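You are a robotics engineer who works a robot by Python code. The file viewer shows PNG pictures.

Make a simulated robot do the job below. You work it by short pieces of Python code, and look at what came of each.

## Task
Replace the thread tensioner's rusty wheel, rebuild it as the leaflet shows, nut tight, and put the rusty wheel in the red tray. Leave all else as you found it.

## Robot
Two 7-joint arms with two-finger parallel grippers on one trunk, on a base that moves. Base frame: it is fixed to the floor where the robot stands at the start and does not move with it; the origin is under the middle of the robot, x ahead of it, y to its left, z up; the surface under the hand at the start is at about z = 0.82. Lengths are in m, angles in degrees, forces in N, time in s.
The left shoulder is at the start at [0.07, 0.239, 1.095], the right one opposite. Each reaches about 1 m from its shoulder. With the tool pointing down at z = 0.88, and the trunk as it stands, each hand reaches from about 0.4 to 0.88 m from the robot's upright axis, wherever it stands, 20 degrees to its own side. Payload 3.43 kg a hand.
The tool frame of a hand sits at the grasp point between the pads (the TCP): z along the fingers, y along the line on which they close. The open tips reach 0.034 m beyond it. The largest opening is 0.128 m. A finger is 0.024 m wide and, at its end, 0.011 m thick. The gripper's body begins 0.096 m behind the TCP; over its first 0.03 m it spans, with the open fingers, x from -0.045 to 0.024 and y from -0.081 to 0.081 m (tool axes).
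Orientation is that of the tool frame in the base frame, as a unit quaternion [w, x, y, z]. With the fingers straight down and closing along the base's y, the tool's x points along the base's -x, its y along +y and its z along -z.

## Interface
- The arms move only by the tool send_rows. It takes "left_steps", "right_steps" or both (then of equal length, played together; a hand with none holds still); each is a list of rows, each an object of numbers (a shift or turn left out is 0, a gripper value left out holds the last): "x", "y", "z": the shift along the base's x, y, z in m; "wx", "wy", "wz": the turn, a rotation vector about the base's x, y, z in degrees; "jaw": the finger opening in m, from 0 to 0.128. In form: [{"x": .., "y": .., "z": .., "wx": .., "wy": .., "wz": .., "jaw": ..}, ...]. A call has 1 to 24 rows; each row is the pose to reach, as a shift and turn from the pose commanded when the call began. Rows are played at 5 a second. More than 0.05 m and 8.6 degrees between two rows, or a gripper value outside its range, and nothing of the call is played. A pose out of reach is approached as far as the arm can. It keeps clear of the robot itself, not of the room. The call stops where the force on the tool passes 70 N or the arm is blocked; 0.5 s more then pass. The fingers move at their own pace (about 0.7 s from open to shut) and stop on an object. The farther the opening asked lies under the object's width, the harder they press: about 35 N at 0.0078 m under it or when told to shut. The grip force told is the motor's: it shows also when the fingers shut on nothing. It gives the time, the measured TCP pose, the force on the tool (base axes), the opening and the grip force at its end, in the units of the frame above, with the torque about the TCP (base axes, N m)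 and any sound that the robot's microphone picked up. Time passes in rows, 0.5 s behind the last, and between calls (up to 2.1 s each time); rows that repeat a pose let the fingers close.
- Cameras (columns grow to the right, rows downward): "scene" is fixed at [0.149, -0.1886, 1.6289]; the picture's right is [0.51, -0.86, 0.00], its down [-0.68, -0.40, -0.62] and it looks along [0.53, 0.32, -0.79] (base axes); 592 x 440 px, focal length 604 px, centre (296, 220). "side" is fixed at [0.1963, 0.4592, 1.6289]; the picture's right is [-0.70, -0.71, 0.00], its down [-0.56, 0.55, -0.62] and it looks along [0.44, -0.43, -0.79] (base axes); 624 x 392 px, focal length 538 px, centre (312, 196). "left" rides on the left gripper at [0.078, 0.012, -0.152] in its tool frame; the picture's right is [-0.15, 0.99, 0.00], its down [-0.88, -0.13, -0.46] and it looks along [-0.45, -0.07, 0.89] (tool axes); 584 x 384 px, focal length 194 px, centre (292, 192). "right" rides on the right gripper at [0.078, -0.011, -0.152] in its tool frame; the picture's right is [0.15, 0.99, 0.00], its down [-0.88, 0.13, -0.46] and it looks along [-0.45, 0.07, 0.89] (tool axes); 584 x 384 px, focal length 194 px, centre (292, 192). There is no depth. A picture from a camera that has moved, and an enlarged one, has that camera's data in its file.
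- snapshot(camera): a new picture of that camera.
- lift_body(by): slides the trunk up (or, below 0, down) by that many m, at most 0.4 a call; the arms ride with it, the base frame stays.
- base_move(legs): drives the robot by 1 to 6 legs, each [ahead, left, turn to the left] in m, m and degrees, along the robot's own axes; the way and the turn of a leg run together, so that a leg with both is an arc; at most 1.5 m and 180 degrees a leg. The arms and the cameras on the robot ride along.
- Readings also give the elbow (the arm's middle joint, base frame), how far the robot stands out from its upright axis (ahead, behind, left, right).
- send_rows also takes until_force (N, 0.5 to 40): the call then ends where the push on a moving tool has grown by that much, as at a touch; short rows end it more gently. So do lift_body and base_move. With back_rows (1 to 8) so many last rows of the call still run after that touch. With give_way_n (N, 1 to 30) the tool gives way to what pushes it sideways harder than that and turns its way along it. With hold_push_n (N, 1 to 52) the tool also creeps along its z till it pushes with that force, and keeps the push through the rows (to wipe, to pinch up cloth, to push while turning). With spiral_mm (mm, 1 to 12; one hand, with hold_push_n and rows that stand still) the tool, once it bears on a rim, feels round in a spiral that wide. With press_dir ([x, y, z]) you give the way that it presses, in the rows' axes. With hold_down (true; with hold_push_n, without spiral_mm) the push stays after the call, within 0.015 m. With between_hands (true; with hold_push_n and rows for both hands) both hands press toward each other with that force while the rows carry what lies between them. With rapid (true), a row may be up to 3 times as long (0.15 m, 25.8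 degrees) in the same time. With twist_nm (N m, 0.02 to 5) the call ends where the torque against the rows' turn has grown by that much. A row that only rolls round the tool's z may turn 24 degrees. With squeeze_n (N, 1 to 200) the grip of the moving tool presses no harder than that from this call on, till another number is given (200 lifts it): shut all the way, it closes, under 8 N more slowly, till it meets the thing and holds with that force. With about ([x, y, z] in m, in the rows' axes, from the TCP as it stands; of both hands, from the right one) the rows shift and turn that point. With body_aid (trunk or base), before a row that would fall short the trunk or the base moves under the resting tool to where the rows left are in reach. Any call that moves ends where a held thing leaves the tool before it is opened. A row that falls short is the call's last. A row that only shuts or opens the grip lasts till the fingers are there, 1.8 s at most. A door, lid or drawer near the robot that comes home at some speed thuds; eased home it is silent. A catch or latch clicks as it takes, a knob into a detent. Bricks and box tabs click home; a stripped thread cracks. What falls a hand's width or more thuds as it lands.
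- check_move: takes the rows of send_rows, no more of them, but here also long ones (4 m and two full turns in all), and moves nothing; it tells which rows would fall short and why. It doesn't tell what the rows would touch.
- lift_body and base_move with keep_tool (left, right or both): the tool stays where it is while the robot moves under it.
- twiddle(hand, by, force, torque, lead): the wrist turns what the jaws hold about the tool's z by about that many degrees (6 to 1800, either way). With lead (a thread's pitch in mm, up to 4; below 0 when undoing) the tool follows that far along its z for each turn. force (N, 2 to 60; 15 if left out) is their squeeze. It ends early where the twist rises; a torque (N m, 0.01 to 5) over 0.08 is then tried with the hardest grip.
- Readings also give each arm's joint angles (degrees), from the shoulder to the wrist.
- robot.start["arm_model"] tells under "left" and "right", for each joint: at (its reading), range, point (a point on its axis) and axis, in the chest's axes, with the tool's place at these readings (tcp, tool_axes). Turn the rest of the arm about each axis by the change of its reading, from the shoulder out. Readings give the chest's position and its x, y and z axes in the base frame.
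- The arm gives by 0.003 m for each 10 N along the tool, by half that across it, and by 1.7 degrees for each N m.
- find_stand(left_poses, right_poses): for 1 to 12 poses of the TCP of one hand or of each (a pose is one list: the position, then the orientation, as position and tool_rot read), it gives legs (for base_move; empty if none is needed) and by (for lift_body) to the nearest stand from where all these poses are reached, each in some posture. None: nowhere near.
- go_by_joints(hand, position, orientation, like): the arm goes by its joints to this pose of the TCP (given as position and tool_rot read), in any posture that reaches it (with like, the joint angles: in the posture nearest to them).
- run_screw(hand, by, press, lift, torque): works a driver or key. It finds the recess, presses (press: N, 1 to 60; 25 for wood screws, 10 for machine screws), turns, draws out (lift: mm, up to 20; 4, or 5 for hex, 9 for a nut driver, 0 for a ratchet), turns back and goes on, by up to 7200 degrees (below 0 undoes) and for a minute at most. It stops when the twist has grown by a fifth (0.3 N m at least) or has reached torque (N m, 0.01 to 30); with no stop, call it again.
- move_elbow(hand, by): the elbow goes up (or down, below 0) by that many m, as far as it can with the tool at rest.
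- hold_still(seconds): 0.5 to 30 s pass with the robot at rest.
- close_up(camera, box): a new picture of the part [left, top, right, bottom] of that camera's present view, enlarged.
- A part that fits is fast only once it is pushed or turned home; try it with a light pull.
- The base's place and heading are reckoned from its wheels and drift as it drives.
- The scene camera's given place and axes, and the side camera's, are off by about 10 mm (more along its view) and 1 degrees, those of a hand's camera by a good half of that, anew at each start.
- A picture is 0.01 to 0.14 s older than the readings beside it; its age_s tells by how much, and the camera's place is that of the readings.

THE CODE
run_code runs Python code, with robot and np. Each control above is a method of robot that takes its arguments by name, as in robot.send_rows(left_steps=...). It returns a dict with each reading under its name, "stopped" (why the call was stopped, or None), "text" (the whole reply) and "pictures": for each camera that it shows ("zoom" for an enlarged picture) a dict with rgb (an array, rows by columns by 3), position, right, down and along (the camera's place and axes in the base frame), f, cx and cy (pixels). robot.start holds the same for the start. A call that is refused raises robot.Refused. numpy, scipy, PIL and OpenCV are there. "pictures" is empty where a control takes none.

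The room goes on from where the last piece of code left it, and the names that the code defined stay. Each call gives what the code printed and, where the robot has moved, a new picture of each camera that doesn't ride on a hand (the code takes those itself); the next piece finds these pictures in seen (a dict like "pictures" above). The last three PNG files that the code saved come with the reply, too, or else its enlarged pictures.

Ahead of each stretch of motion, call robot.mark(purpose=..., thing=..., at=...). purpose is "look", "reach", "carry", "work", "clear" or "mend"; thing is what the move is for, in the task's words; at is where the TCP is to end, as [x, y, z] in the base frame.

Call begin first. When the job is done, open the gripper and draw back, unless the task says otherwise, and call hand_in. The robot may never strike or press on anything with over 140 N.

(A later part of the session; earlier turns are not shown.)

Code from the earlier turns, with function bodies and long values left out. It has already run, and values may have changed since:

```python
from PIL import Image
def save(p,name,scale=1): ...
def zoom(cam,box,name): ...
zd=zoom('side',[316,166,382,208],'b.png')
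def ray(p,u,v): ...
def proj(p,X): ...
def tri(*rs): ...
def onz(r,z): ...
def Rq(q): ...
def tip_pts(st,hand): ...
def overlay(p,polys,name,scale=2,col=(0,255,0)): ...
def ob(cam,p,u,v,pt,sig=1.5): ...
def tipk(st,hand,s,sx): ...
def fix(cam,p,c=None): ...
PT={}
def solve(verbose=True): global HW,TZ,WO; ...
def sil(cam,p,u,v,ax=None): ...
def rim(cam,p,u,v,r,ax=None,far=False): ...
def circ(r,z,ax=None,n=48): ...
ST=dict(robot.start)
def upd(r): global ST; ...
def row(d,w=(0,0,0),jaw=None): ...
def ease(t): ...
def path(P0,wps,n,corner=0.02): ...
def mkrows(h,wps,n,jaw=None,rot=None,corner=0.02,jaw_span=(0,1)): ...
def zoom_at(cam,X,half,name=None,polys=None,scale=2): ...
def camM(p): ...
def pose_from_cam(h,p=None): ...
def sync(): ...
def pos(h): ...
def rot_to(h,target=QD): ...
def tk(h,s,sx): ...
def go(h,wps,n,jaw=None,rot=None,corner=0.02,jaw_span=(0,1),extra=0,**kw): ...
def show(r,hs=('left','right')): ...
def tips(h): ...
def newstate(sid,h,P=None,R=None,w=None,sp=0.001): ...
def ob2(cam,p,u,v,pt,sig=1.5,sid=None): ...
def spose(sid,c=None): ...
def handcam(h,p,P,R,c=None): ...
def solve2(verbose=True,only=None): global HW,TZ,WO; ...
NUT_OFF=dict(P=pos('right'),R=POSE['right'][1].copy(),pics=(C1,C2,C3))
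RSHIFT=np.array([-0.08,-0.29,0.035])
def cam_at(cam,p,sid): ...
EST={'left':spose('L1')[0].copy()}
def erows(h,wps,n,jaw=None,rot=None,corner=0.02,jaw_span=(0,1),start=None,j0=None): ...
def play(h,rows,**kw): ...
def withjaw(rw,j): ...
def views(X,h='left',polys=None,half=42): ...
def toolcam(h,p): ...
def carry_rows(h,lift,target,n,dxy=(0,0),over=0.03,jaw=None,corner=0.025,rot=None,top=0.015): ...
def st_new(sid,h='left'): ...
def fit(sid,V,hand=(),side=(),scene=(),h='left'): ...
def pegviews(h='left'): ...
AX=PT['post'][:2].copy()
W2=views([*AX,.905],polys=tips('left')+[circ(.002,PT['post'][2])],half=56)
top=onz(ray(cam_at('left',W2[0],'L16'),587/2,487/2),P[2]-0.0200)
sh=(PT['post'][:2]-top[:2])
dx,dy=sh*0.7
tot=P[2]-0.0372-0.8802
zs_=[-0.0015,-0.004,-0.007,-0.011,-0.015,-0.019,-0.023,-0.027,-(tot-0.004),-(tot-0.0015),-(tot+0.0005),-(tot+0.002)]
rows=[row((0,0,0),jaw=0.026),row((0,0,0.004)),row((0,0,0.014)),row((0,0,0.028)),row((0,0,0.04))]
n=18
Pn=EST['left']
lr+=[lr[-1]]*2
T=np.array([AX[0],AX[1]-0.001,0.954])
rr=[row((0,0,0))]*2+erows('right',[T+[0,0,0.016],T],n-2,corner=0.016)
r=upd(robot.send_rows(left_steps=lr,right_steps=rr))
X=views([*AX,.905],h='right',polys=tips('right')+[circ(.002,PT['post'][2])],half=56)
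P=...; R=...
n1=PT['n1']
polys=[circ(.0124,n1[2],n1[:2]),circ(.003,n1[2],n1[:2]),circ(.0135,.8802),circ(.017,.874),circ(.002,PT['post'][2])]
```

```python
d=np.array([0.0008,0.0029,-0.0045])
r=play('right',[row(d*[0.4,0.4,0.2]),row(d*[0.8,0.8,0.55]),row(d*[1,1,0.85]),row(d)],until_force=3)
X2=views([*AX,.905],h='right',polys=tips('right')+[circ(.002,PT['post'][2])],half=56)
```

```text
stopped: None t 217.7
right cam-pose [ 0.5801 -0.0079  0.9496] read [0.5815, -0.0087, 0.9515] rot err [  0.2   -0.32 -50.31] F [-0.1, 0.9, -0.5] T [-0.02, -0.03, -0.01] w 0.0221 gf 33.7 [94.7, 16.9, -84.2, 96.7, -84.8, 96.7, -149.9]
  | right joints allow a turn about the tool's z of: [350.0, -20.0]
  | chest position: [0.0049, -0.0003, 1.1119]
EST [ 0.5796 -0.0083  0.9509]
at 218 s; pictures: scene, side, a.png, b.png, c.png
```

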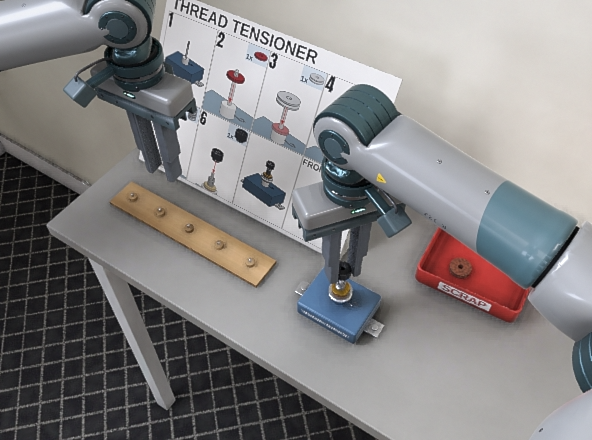

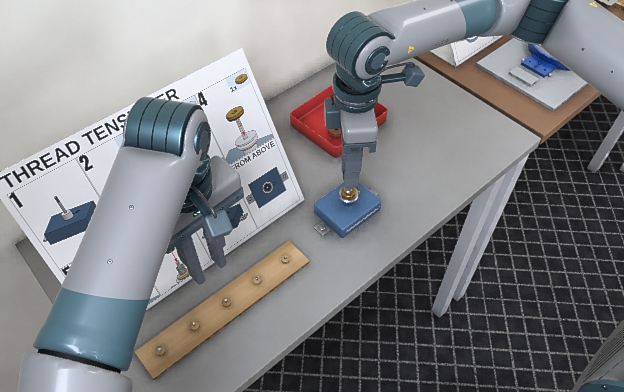

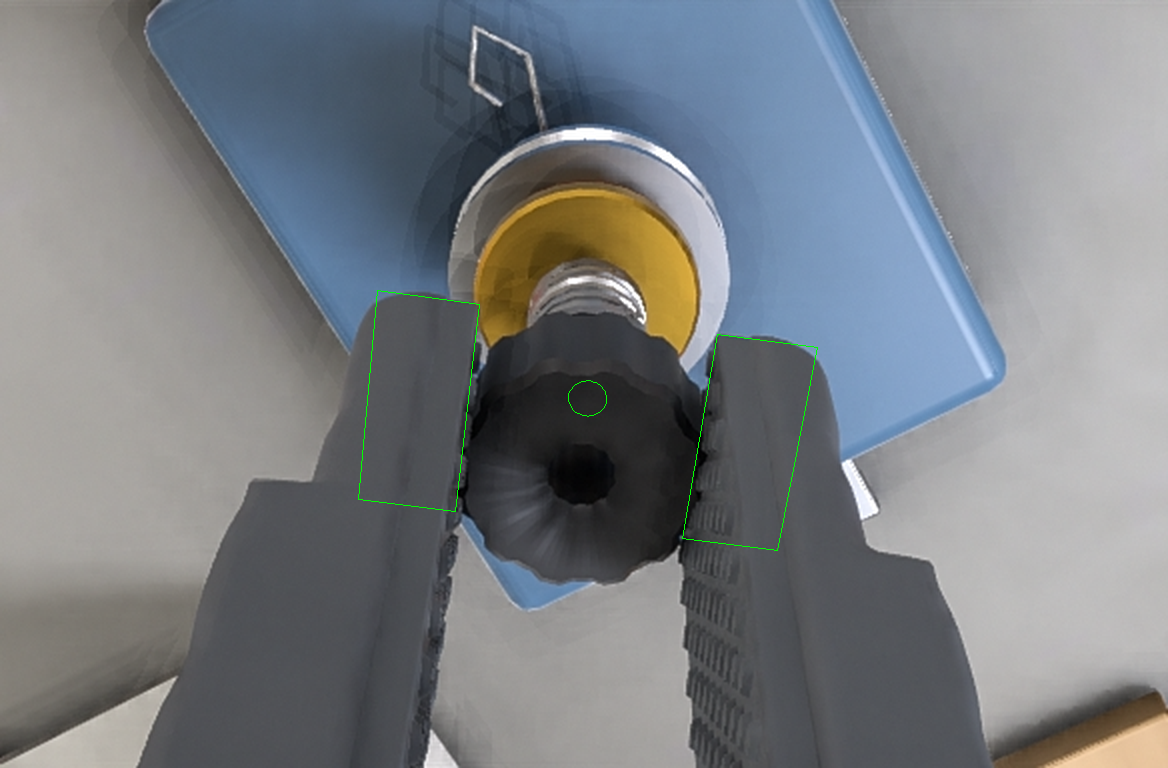

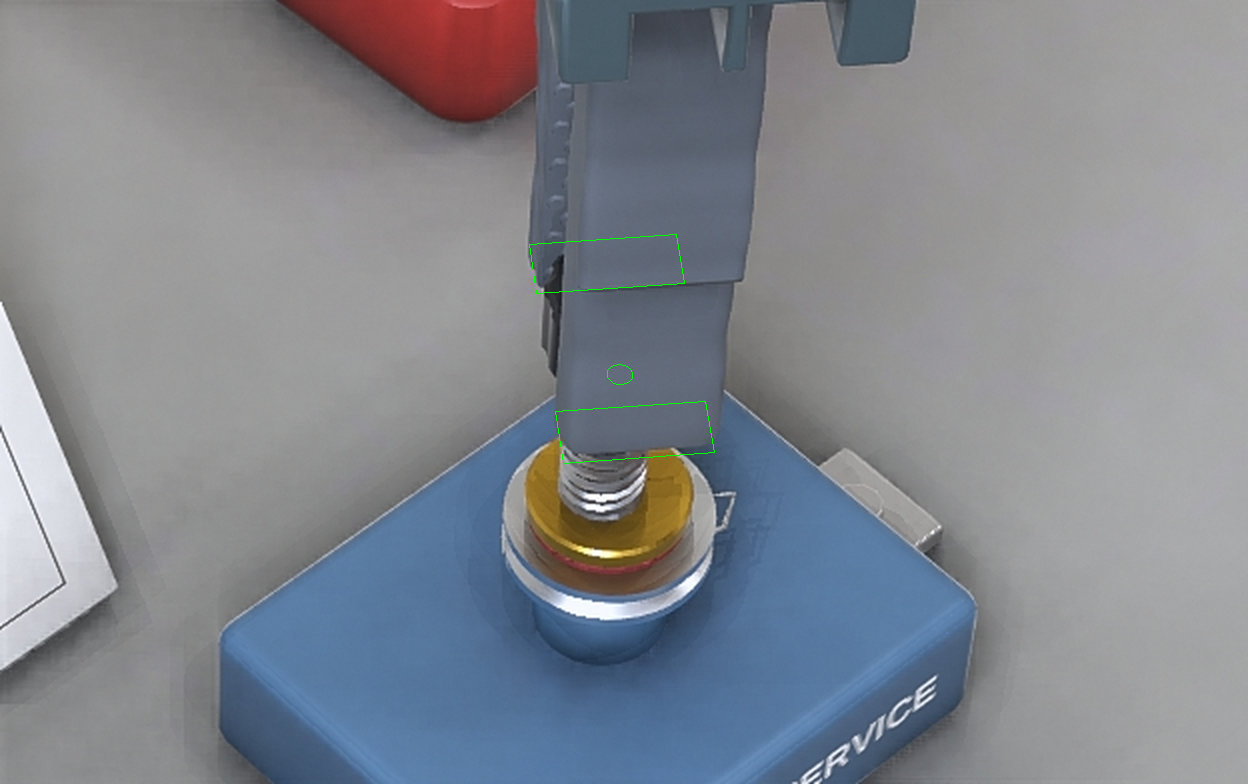

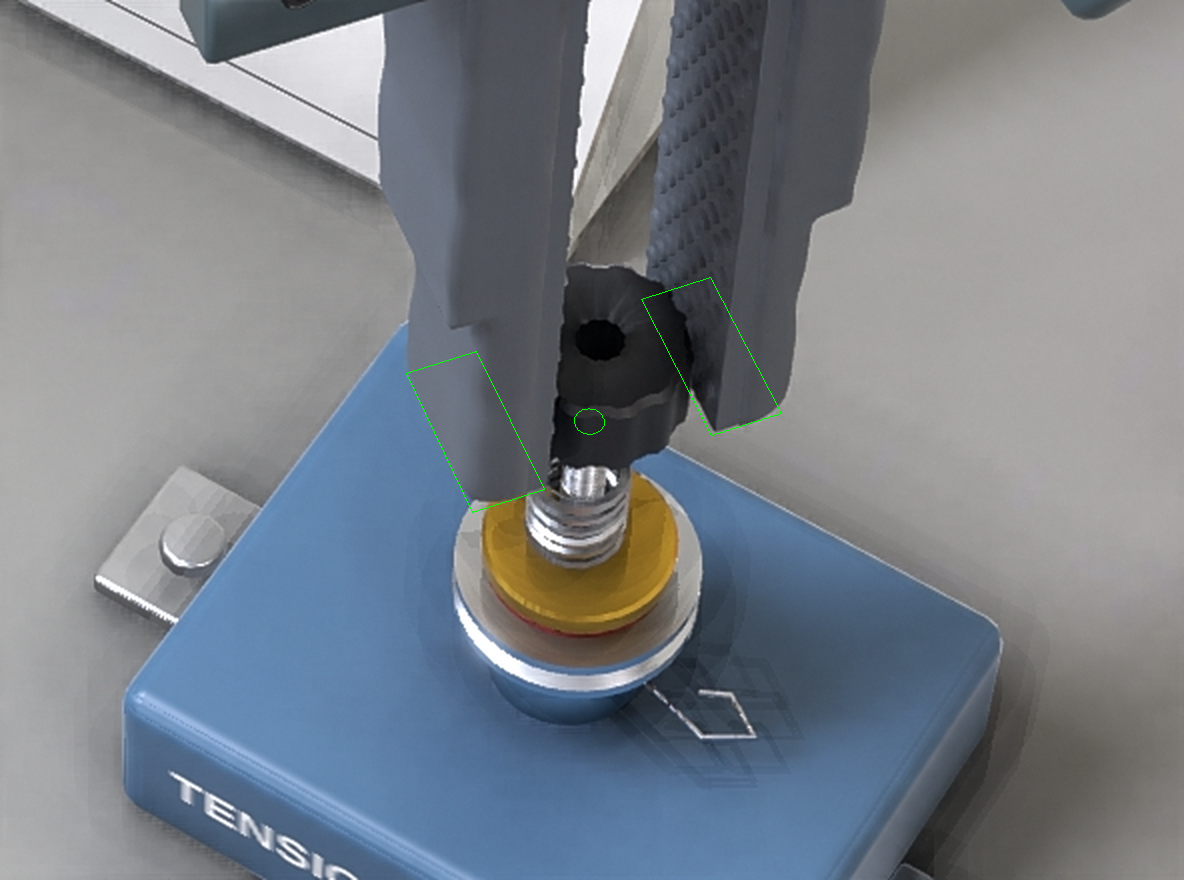

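```python
PT['n2']=np.array([0.5797,-0.008,0.928])
P,R=fit('R4',X2,h='right',hand=[((-1,1),479,304),((1,1),717,334),('wire',476,27),('n2',582,474)],scene=[((-1,1),716,431),((1,1),548,487),('n2',600,340)])
print('hole',PT['n2'],'post',PT['post'],'in tool',R.T@(PT['n2']-P))
sh=PT['post'][:2]-PT['n2'][:2];print('shift',sh);assert np.abs(sh).max()<0.0015
dx,dy=sh*0.6
tot=PT['n2'][2]-0.9186;print(tot)
zs_=np.r_[-0.001,-np.arange(0.0025,tot+0.004,0.0015)]
r=play('right',[row((dx,dy,z)) for z in zs_],until_force=4)
X3=views([*AX,.905],h='right',polys=tips('right')+[circ(.003,0.9186)],half=42)
```

```text
R4 [ 0.5804 -0.0083  0.9506] [-0.24  0.37 50.31] corr [-0.0004  0.      0.0001] tip centre [ 0.5802 -0.0085  0.9166]
hole [ 0.5805 -0.0081  0.9274] post [ 0.5797 -0.008   0.9093] in tool [-0.0004  0.      0.0232]
shift [-0.0008  0.0001]
0.008824025814130665
stopped: stopped in row 5 (right hand): the force on the tool changed by as much as was asked; the commanded pose now lies on the row's line, as far along as the tool got t 219.2
right cam-pose [ 0.5809 -0.0076  0.9467] read [0.5801, -0.0079, 0.9481] rot err [  0.3   -0.38 -50.19] F [0.3, -1.3, -0.8] T [-0.05, 0.05, 0.0] w 0.0221 gf 33.3 [94.4, 16.7, -84.3, 96.8, -85.2, 96.6, -149.7]
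  | right joints allow a turn about the tool's z of: [350.0, -20.0]
  | chest position: [0.0048, -0.0005, 1.1119]
  | stopped in row 5 (right hand): the force on the tool changed by as much as was asked; the commanded pose now lies on the row's line, as far along as the tool got
EST [ 0.5805 -0.0077  0.9474]
at 219 s; pictures: scene, side, a.png, b.png, c.png
```

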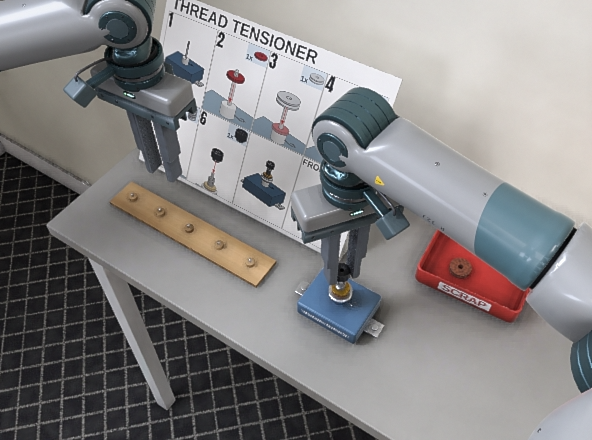

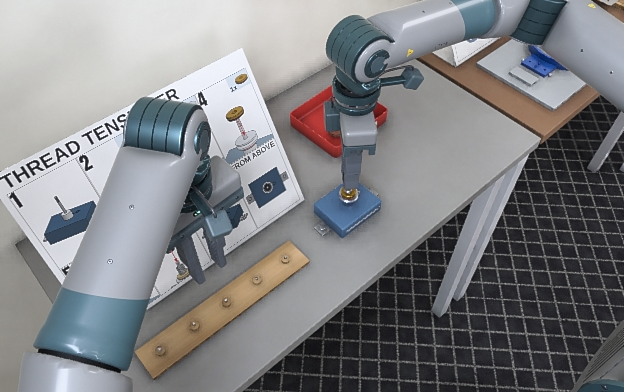

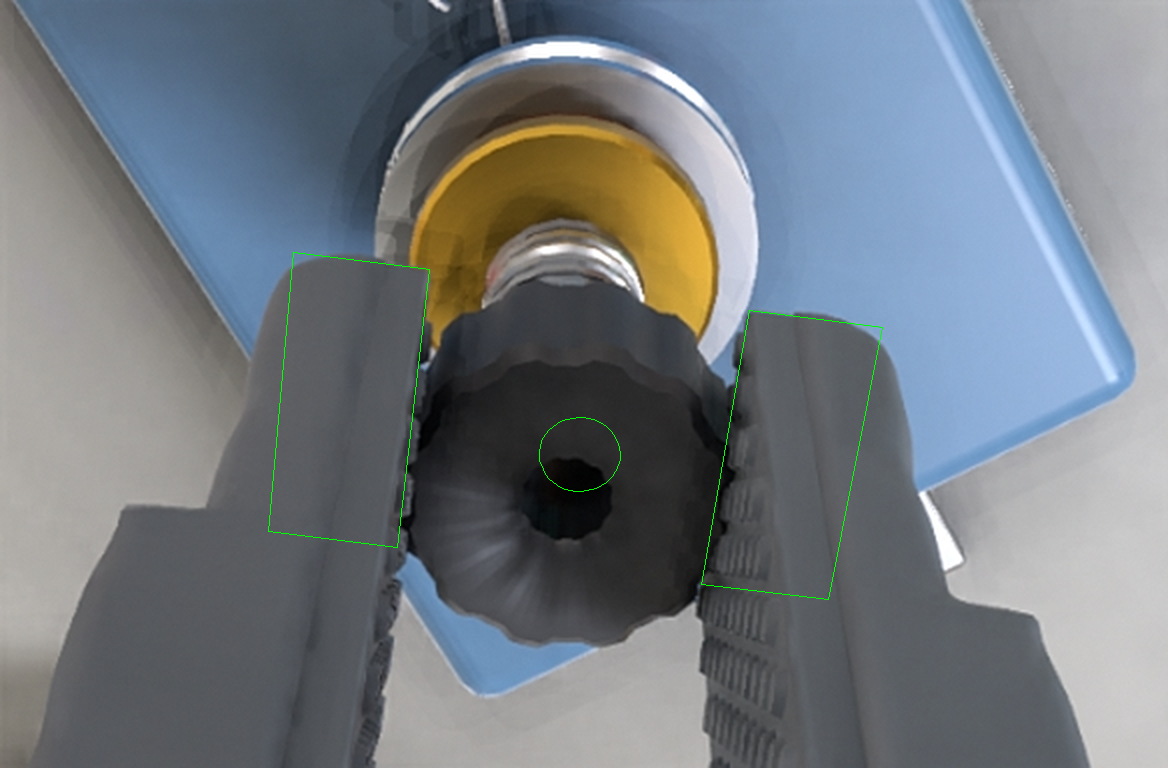

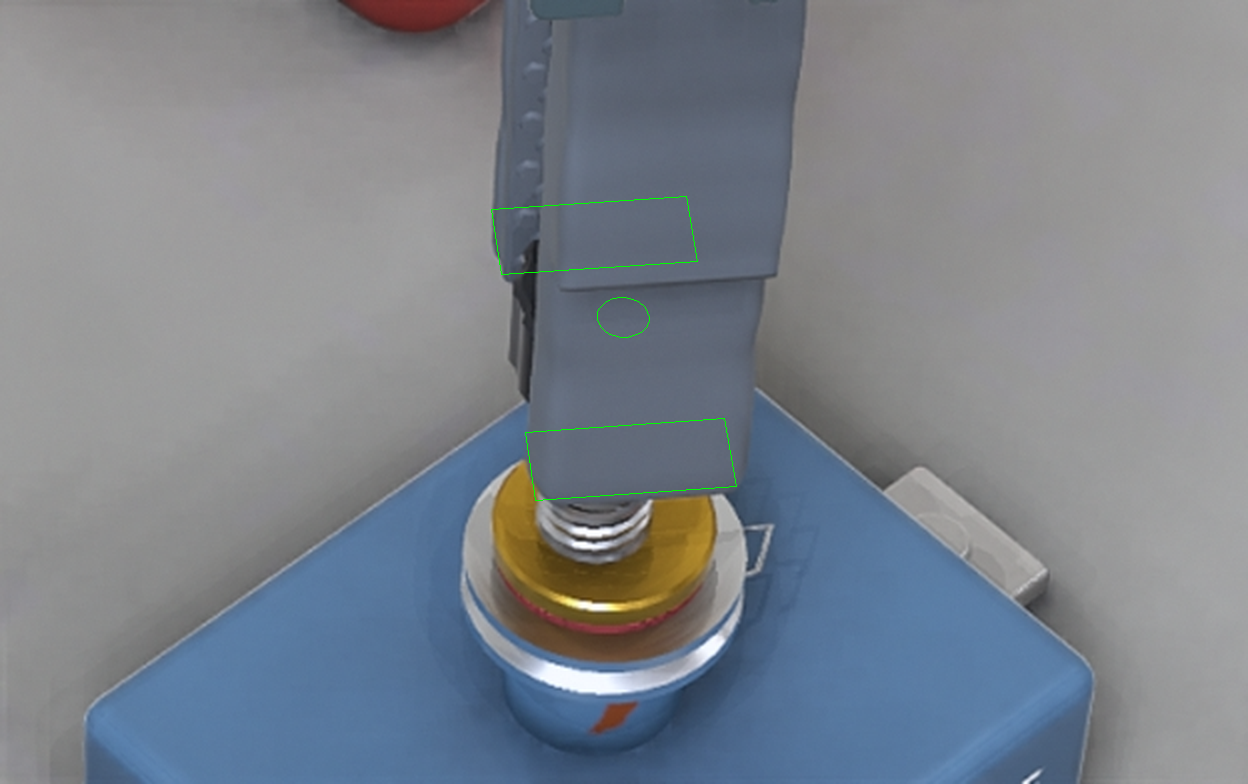

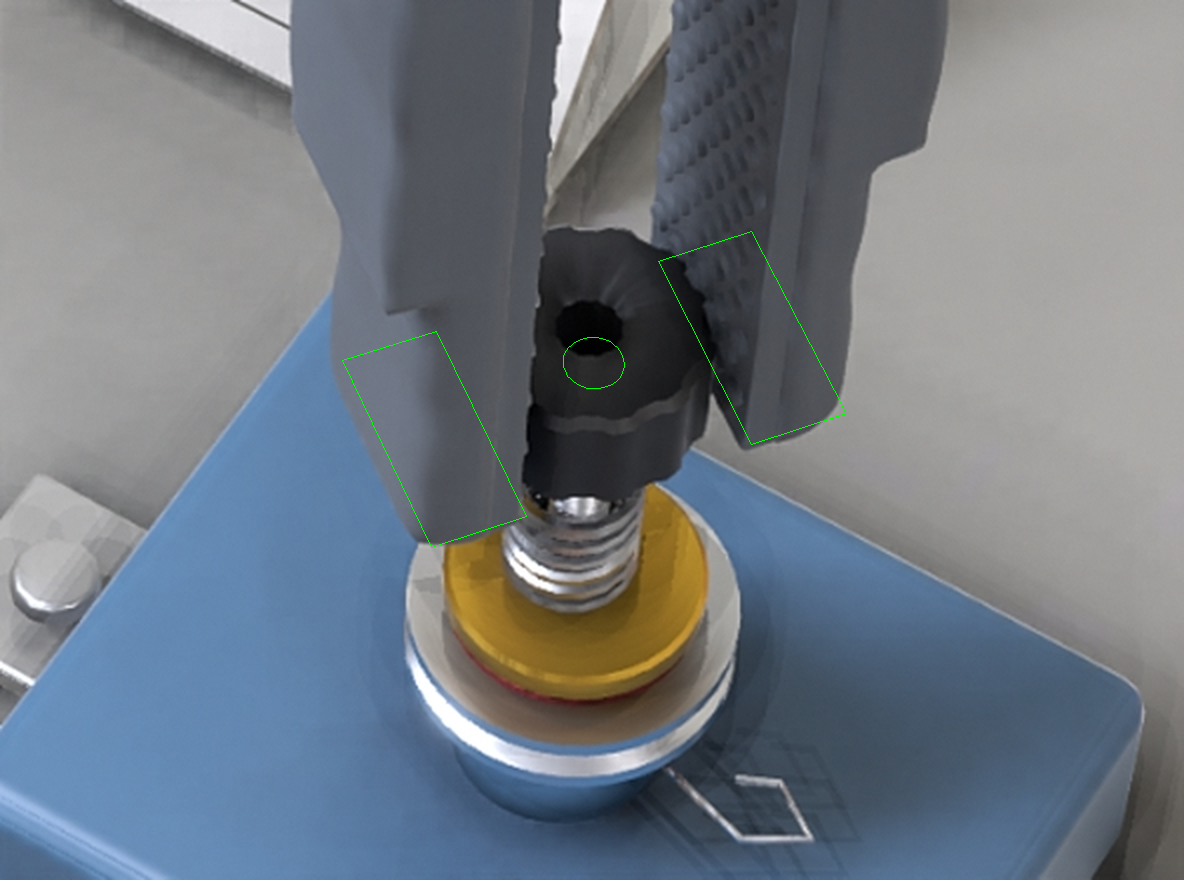

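```python
dx,dy=-0.0004,-0.0008
zs_=[0.0,-0.001,-0.0022,-0.0034,-0.0046,-0.0058,-0.007,-0.008]
r=play('right',[row((dx,dy,z)) for z in zs_],until_force=5)
X4=views([*AX,.905],h='right',polys=tips('right')+[circ(.003,0.9186)],half=42)
```

```text
stopped: stopped in row 8 (right hand): the force on the tool changed by as much as was asked; the commanded pose now lies on the row's line, as far along as the tool got t 221.3
right cam-pose [ 0.5801 -0.0073  0.9409] read [0.5798, -0.0084, 0.9421] rot err [  0.39  -0.43 -50.11] F [-0.3, -2.6, 0.3] T [-0.04, -0.01, -0.01] w 0.0221 gf 33.3 [93.9, 16.8, -84.6, 96.9, -85.6, 96.3, -149.8]
  | right joints allow a turn about the tool's z of: [320.0, -20.0]
  | chest position: [0.0048, -0.0006, 1.1119]
  | stopped in row 8 (right hand): the force on the tool changed by as much as was asked; the commanded pose now lies on the row's line, as far along as the tool got
EST [ 0.58   -0.0078  0.9415]
at 221 s; pictures: scene, side, a.png, b.png, c.png
```

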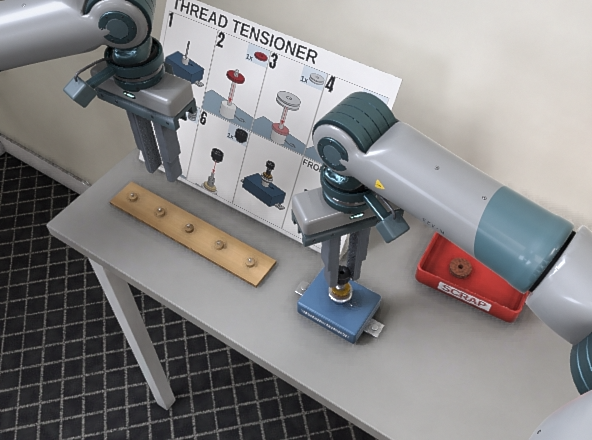

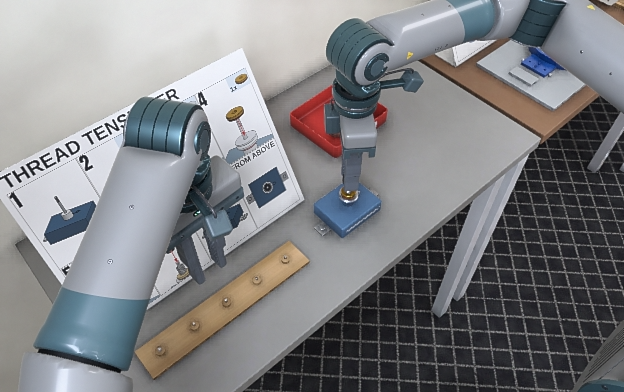

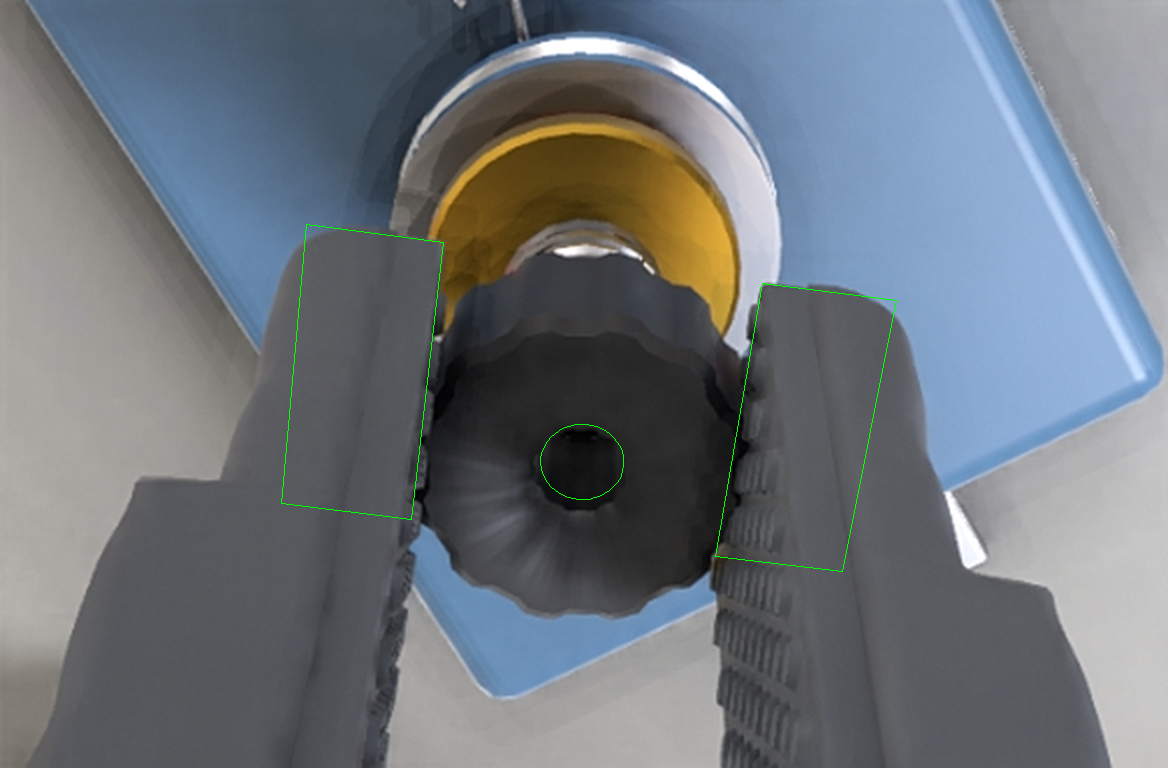

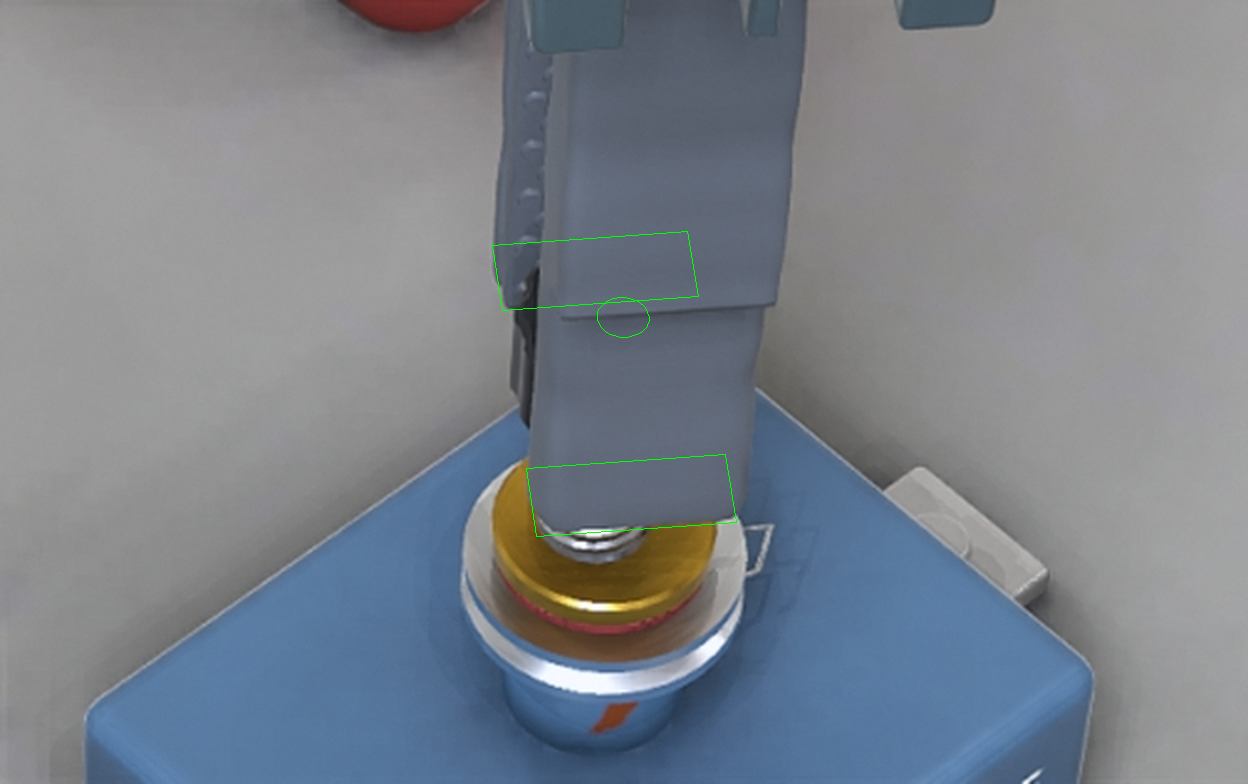

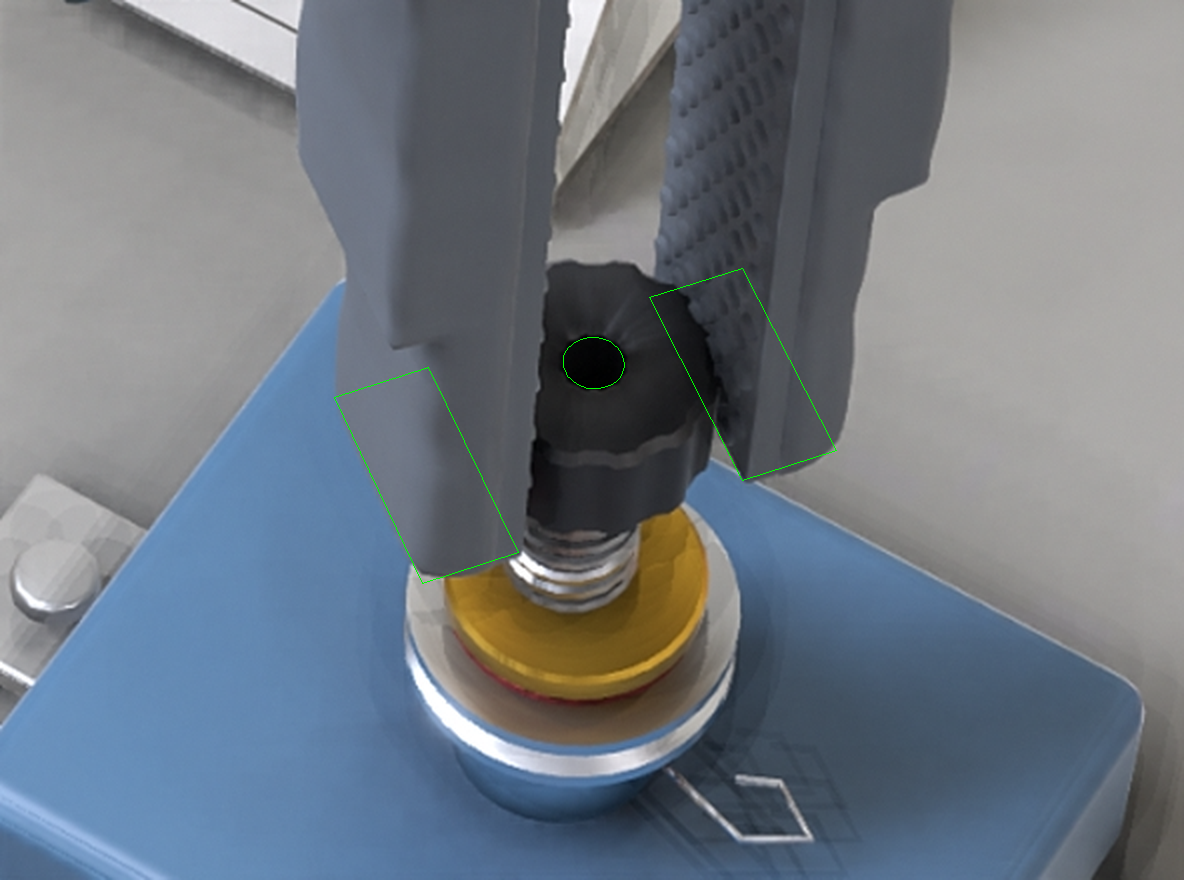

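```python
robot.mark(purpose='work',thing='nut',at=[AX[0],AX[1],0.937])
r=upd(robot.twiddle(hand='right',by=1800,force=15,torque=0.3,lead=1)); sync(); show(r,['right'])
X5=views([*AX,.905],h='right',polys=tips('right')+[circ(.003,PT['nut'][2])],half=42)
```

```text
stopped: None t 279.1
right cam-pose [ 0.5814 -0.0074  0.9387] read [0.581, -0.0093, 0.9386] rot err [  -0.34    0.1  -110.42] F [-0.3, -0.2, 0.0] T [0.03, 0.0, -0.05] w 0.0356 gf 0.0 [92.2, 17.0, -82.0, 97.0, -86.7, 97.9, 149.8]
  | left_mean force: [0.13, 0.23, 0.03]
  | right_mean force: [-0.1, 0.25, -0.19]
  | chest position: [0.0048, 0.0017, 1.107]
  | fingers rolled: 1200.0
  | strokes: 7
at 279 s; pictures: scene, side, a.png, b.png, c.png
```

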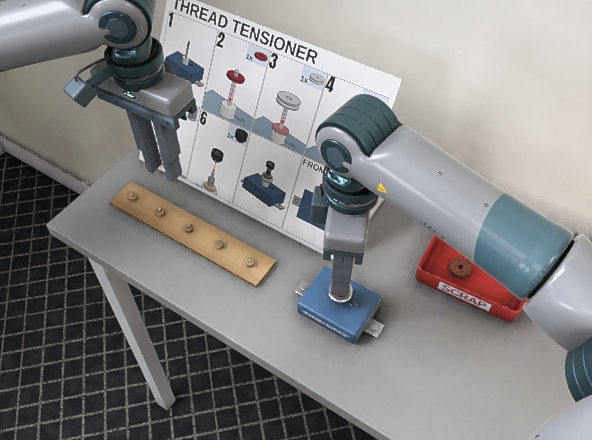

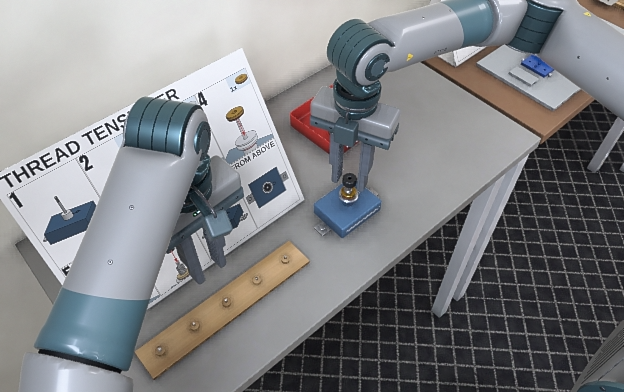

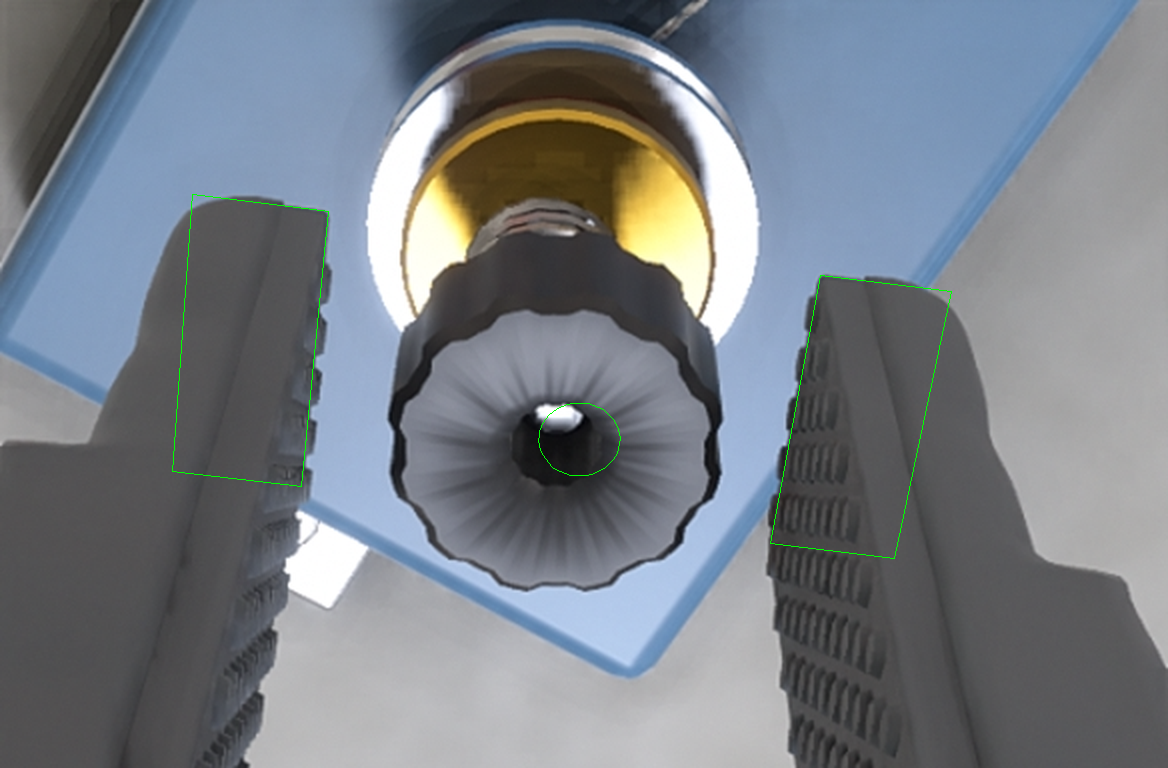

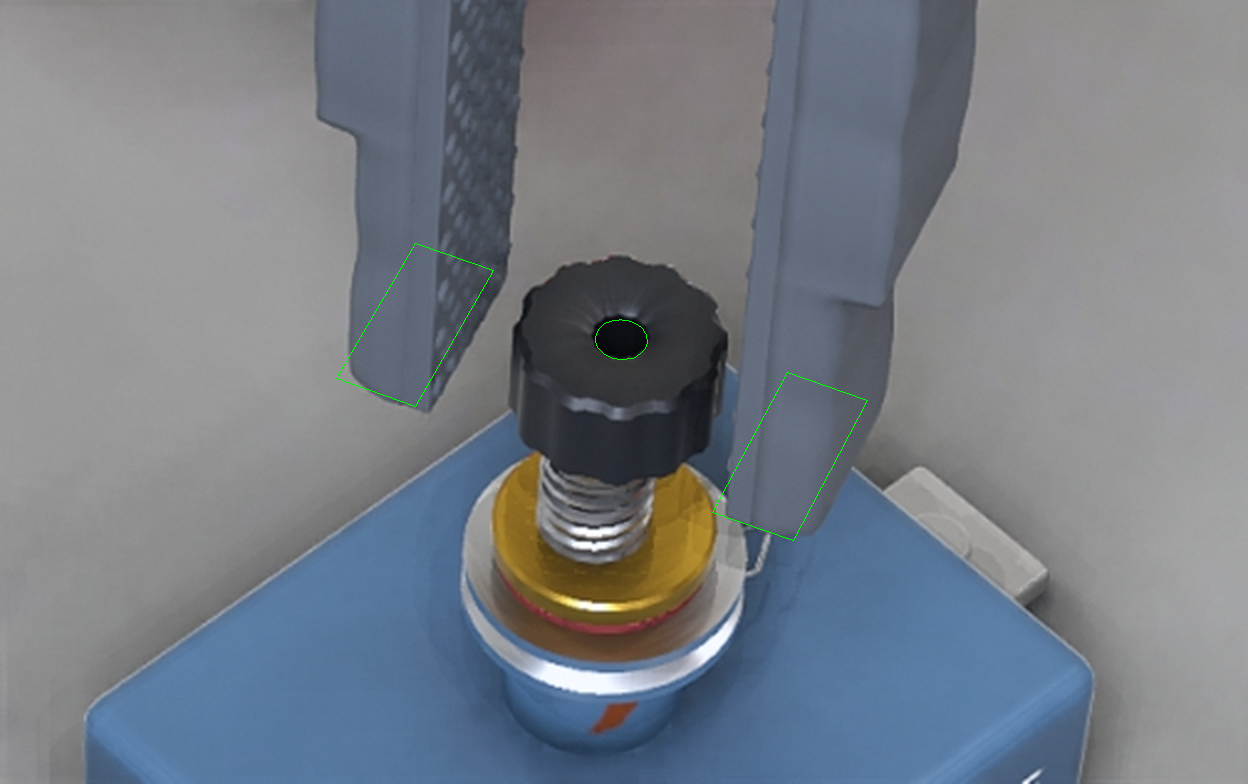

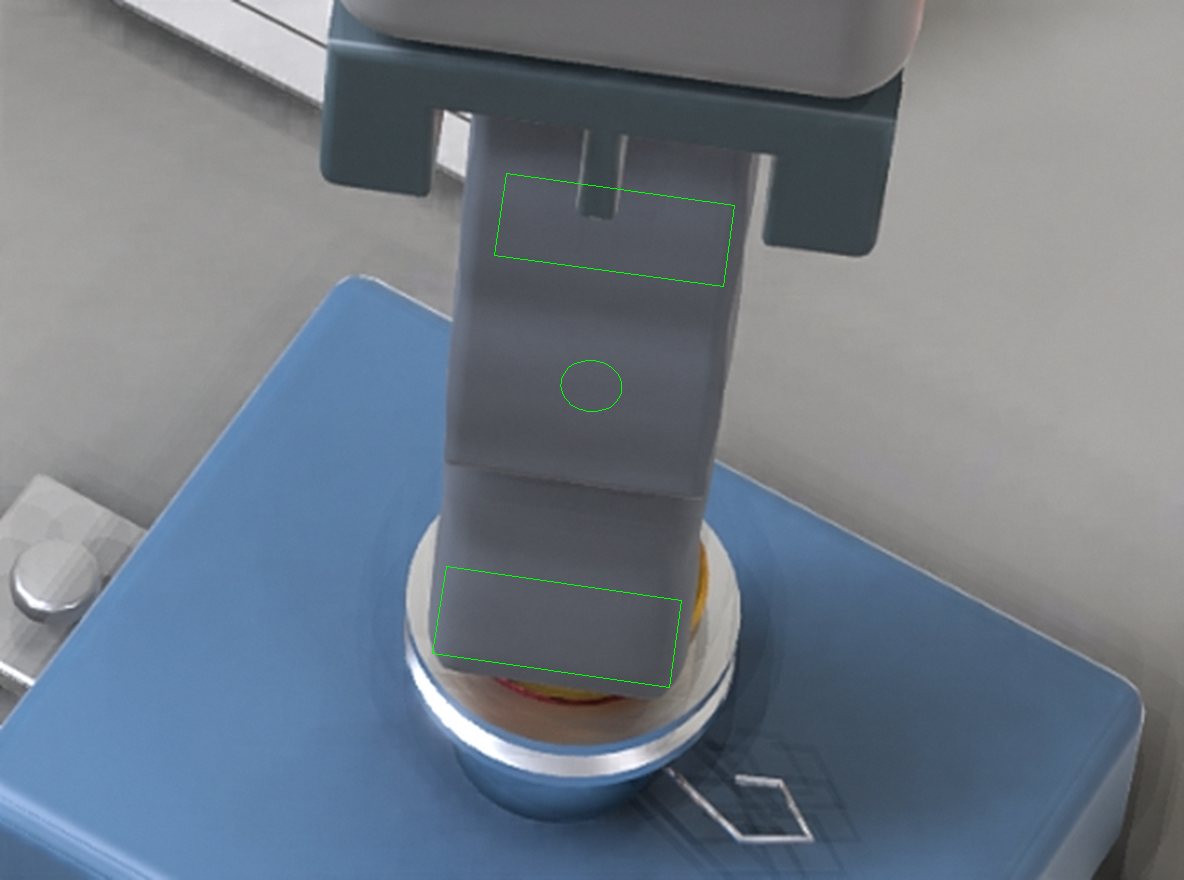

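```python
print('nut top',sil('side',X5[1],621/2,337/2))
r=upd(robot.twiddle(hand='right',by=720,force=15,torque=0.3,lead=1)); sync(); show(r,['right'])
X6=views([*AX,.905],h='right',polys=tips('right')+[circ(.003,PT['nut'][2])],half=42)
```

```text
nut top (0.0001, 0.9151)
stopped: the twist at the wrist rose to the torque asked for t 308.8
right cam-pose [ 0.58   -0.0066  0.938 ] read [0.5796, -0.0069, 0.9387] rot err [-0.09 -0.6  88.25] F [0.7, -0.1, 0.3] T [-0.01, 0.04, 0.04] w 0.0356 gf 0.0 [90.0, 16.5, -79.0, 97.0, -88.6, 100.6, -11.1]
  | left_mean force: [0.14, -0.51, 0.05]
  | right_mean force: [0.34, -0.07, -0.16]
  | chest position: [0.0047, 0.0017, 1.107]
  | fingers rolled: 256.0
  | strokes: 4
  | stopped: the twist at the wrist rose to the torque asked for
at 309 s; pictures: scene, side, a.png, b.png, c.png
```

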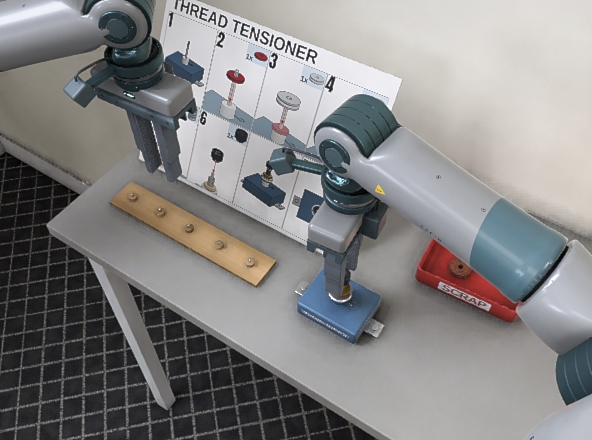

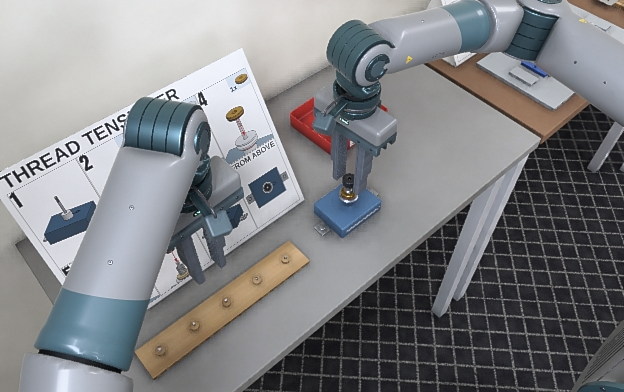

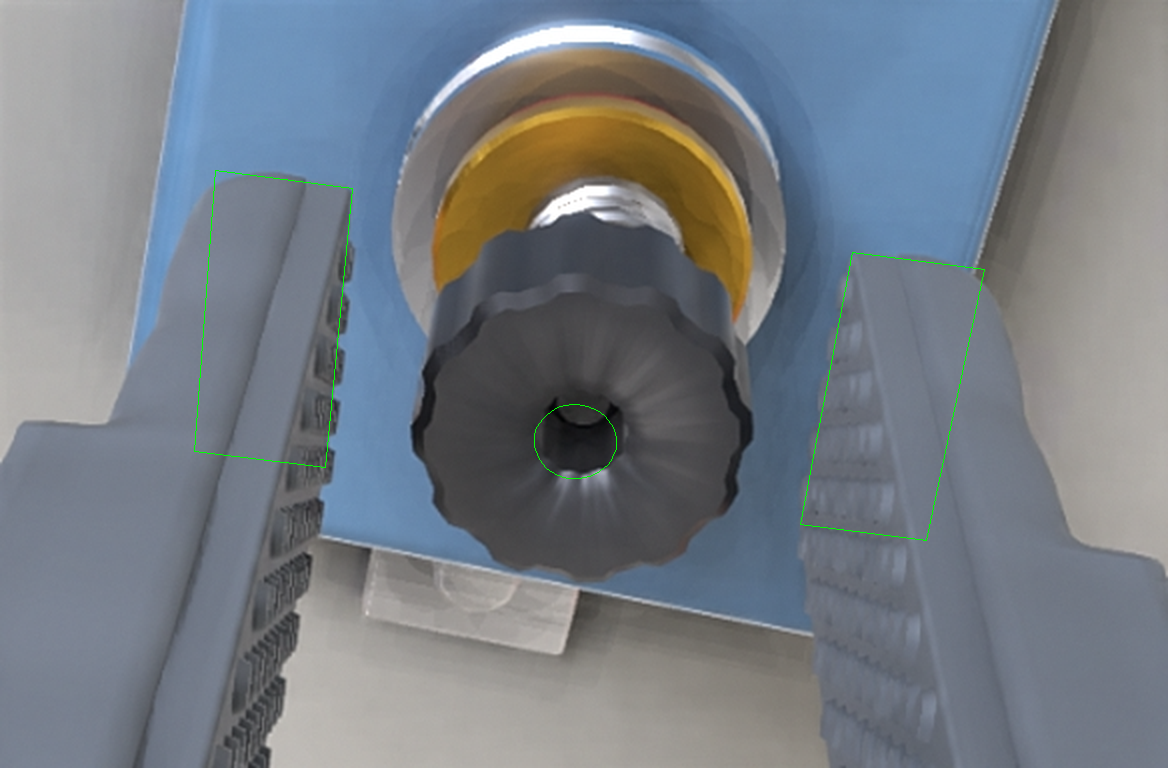

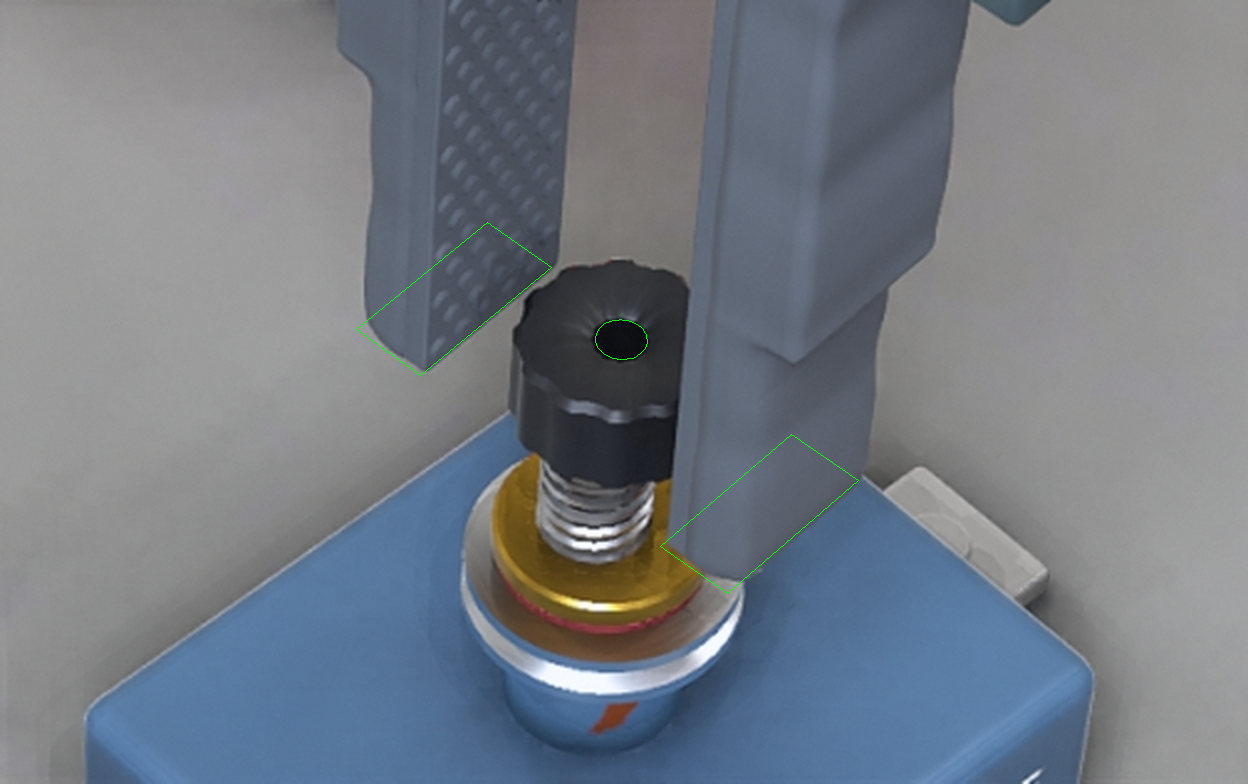

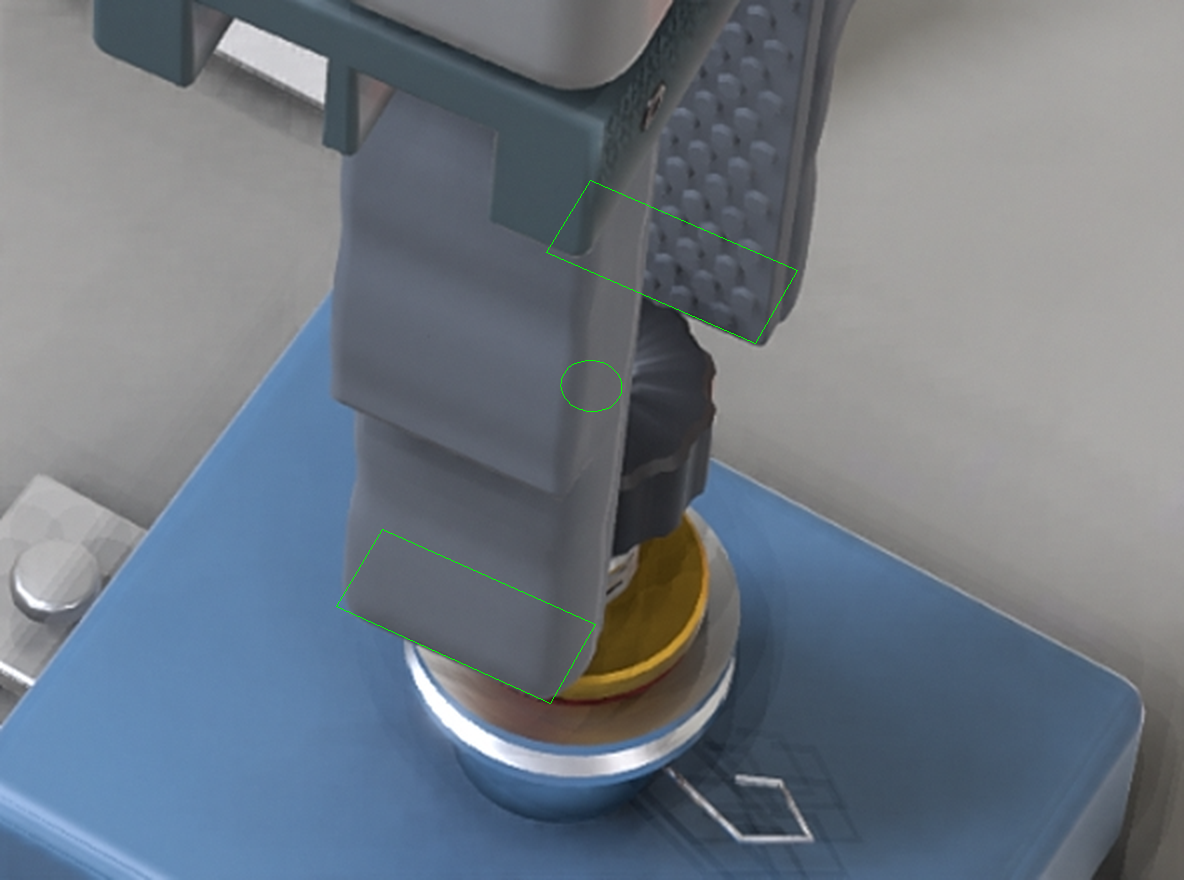

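```python
zd_now=robot.close_up(camera='side',box=[316,166,382,208])['pictures']['zoom']
a_=np.asarray(zd['rgb']).astype('uint8');b_=np.asarray(zd_now['rgb']).astype('uint8')
im=np.concatenate([a_[40:380,200:430],b_[40:380,200:430]],axis=1)
Image.fromarray(im).resize((im.shape[1]*3,im.shape[0]*3),Image.LANCZOS).save('a.png')
def holec(im):
    g=im[90:145,290:348].astype(float).mean(2);m=g<22
    yy,xx=np.nonzero(m);return xx.mean()+290,yy.mean()+90,m.sum()
print(holec(a_),holec(b_))
print(sil('side',zd,*holec(a_)[:2]),sil('side',zd_now,*holec(b_)[:2]))
```

```text
(np.float64(318.49705014749264), np.float64(116.86578171091446), np.int64(678)) (np.float64(318.57163531114327), np.float64(116.86251808972503), np.int64(691))
(0.0002, 0.9144) (0.0002, 0.9144)
at 309 s; pictures: a.png
```

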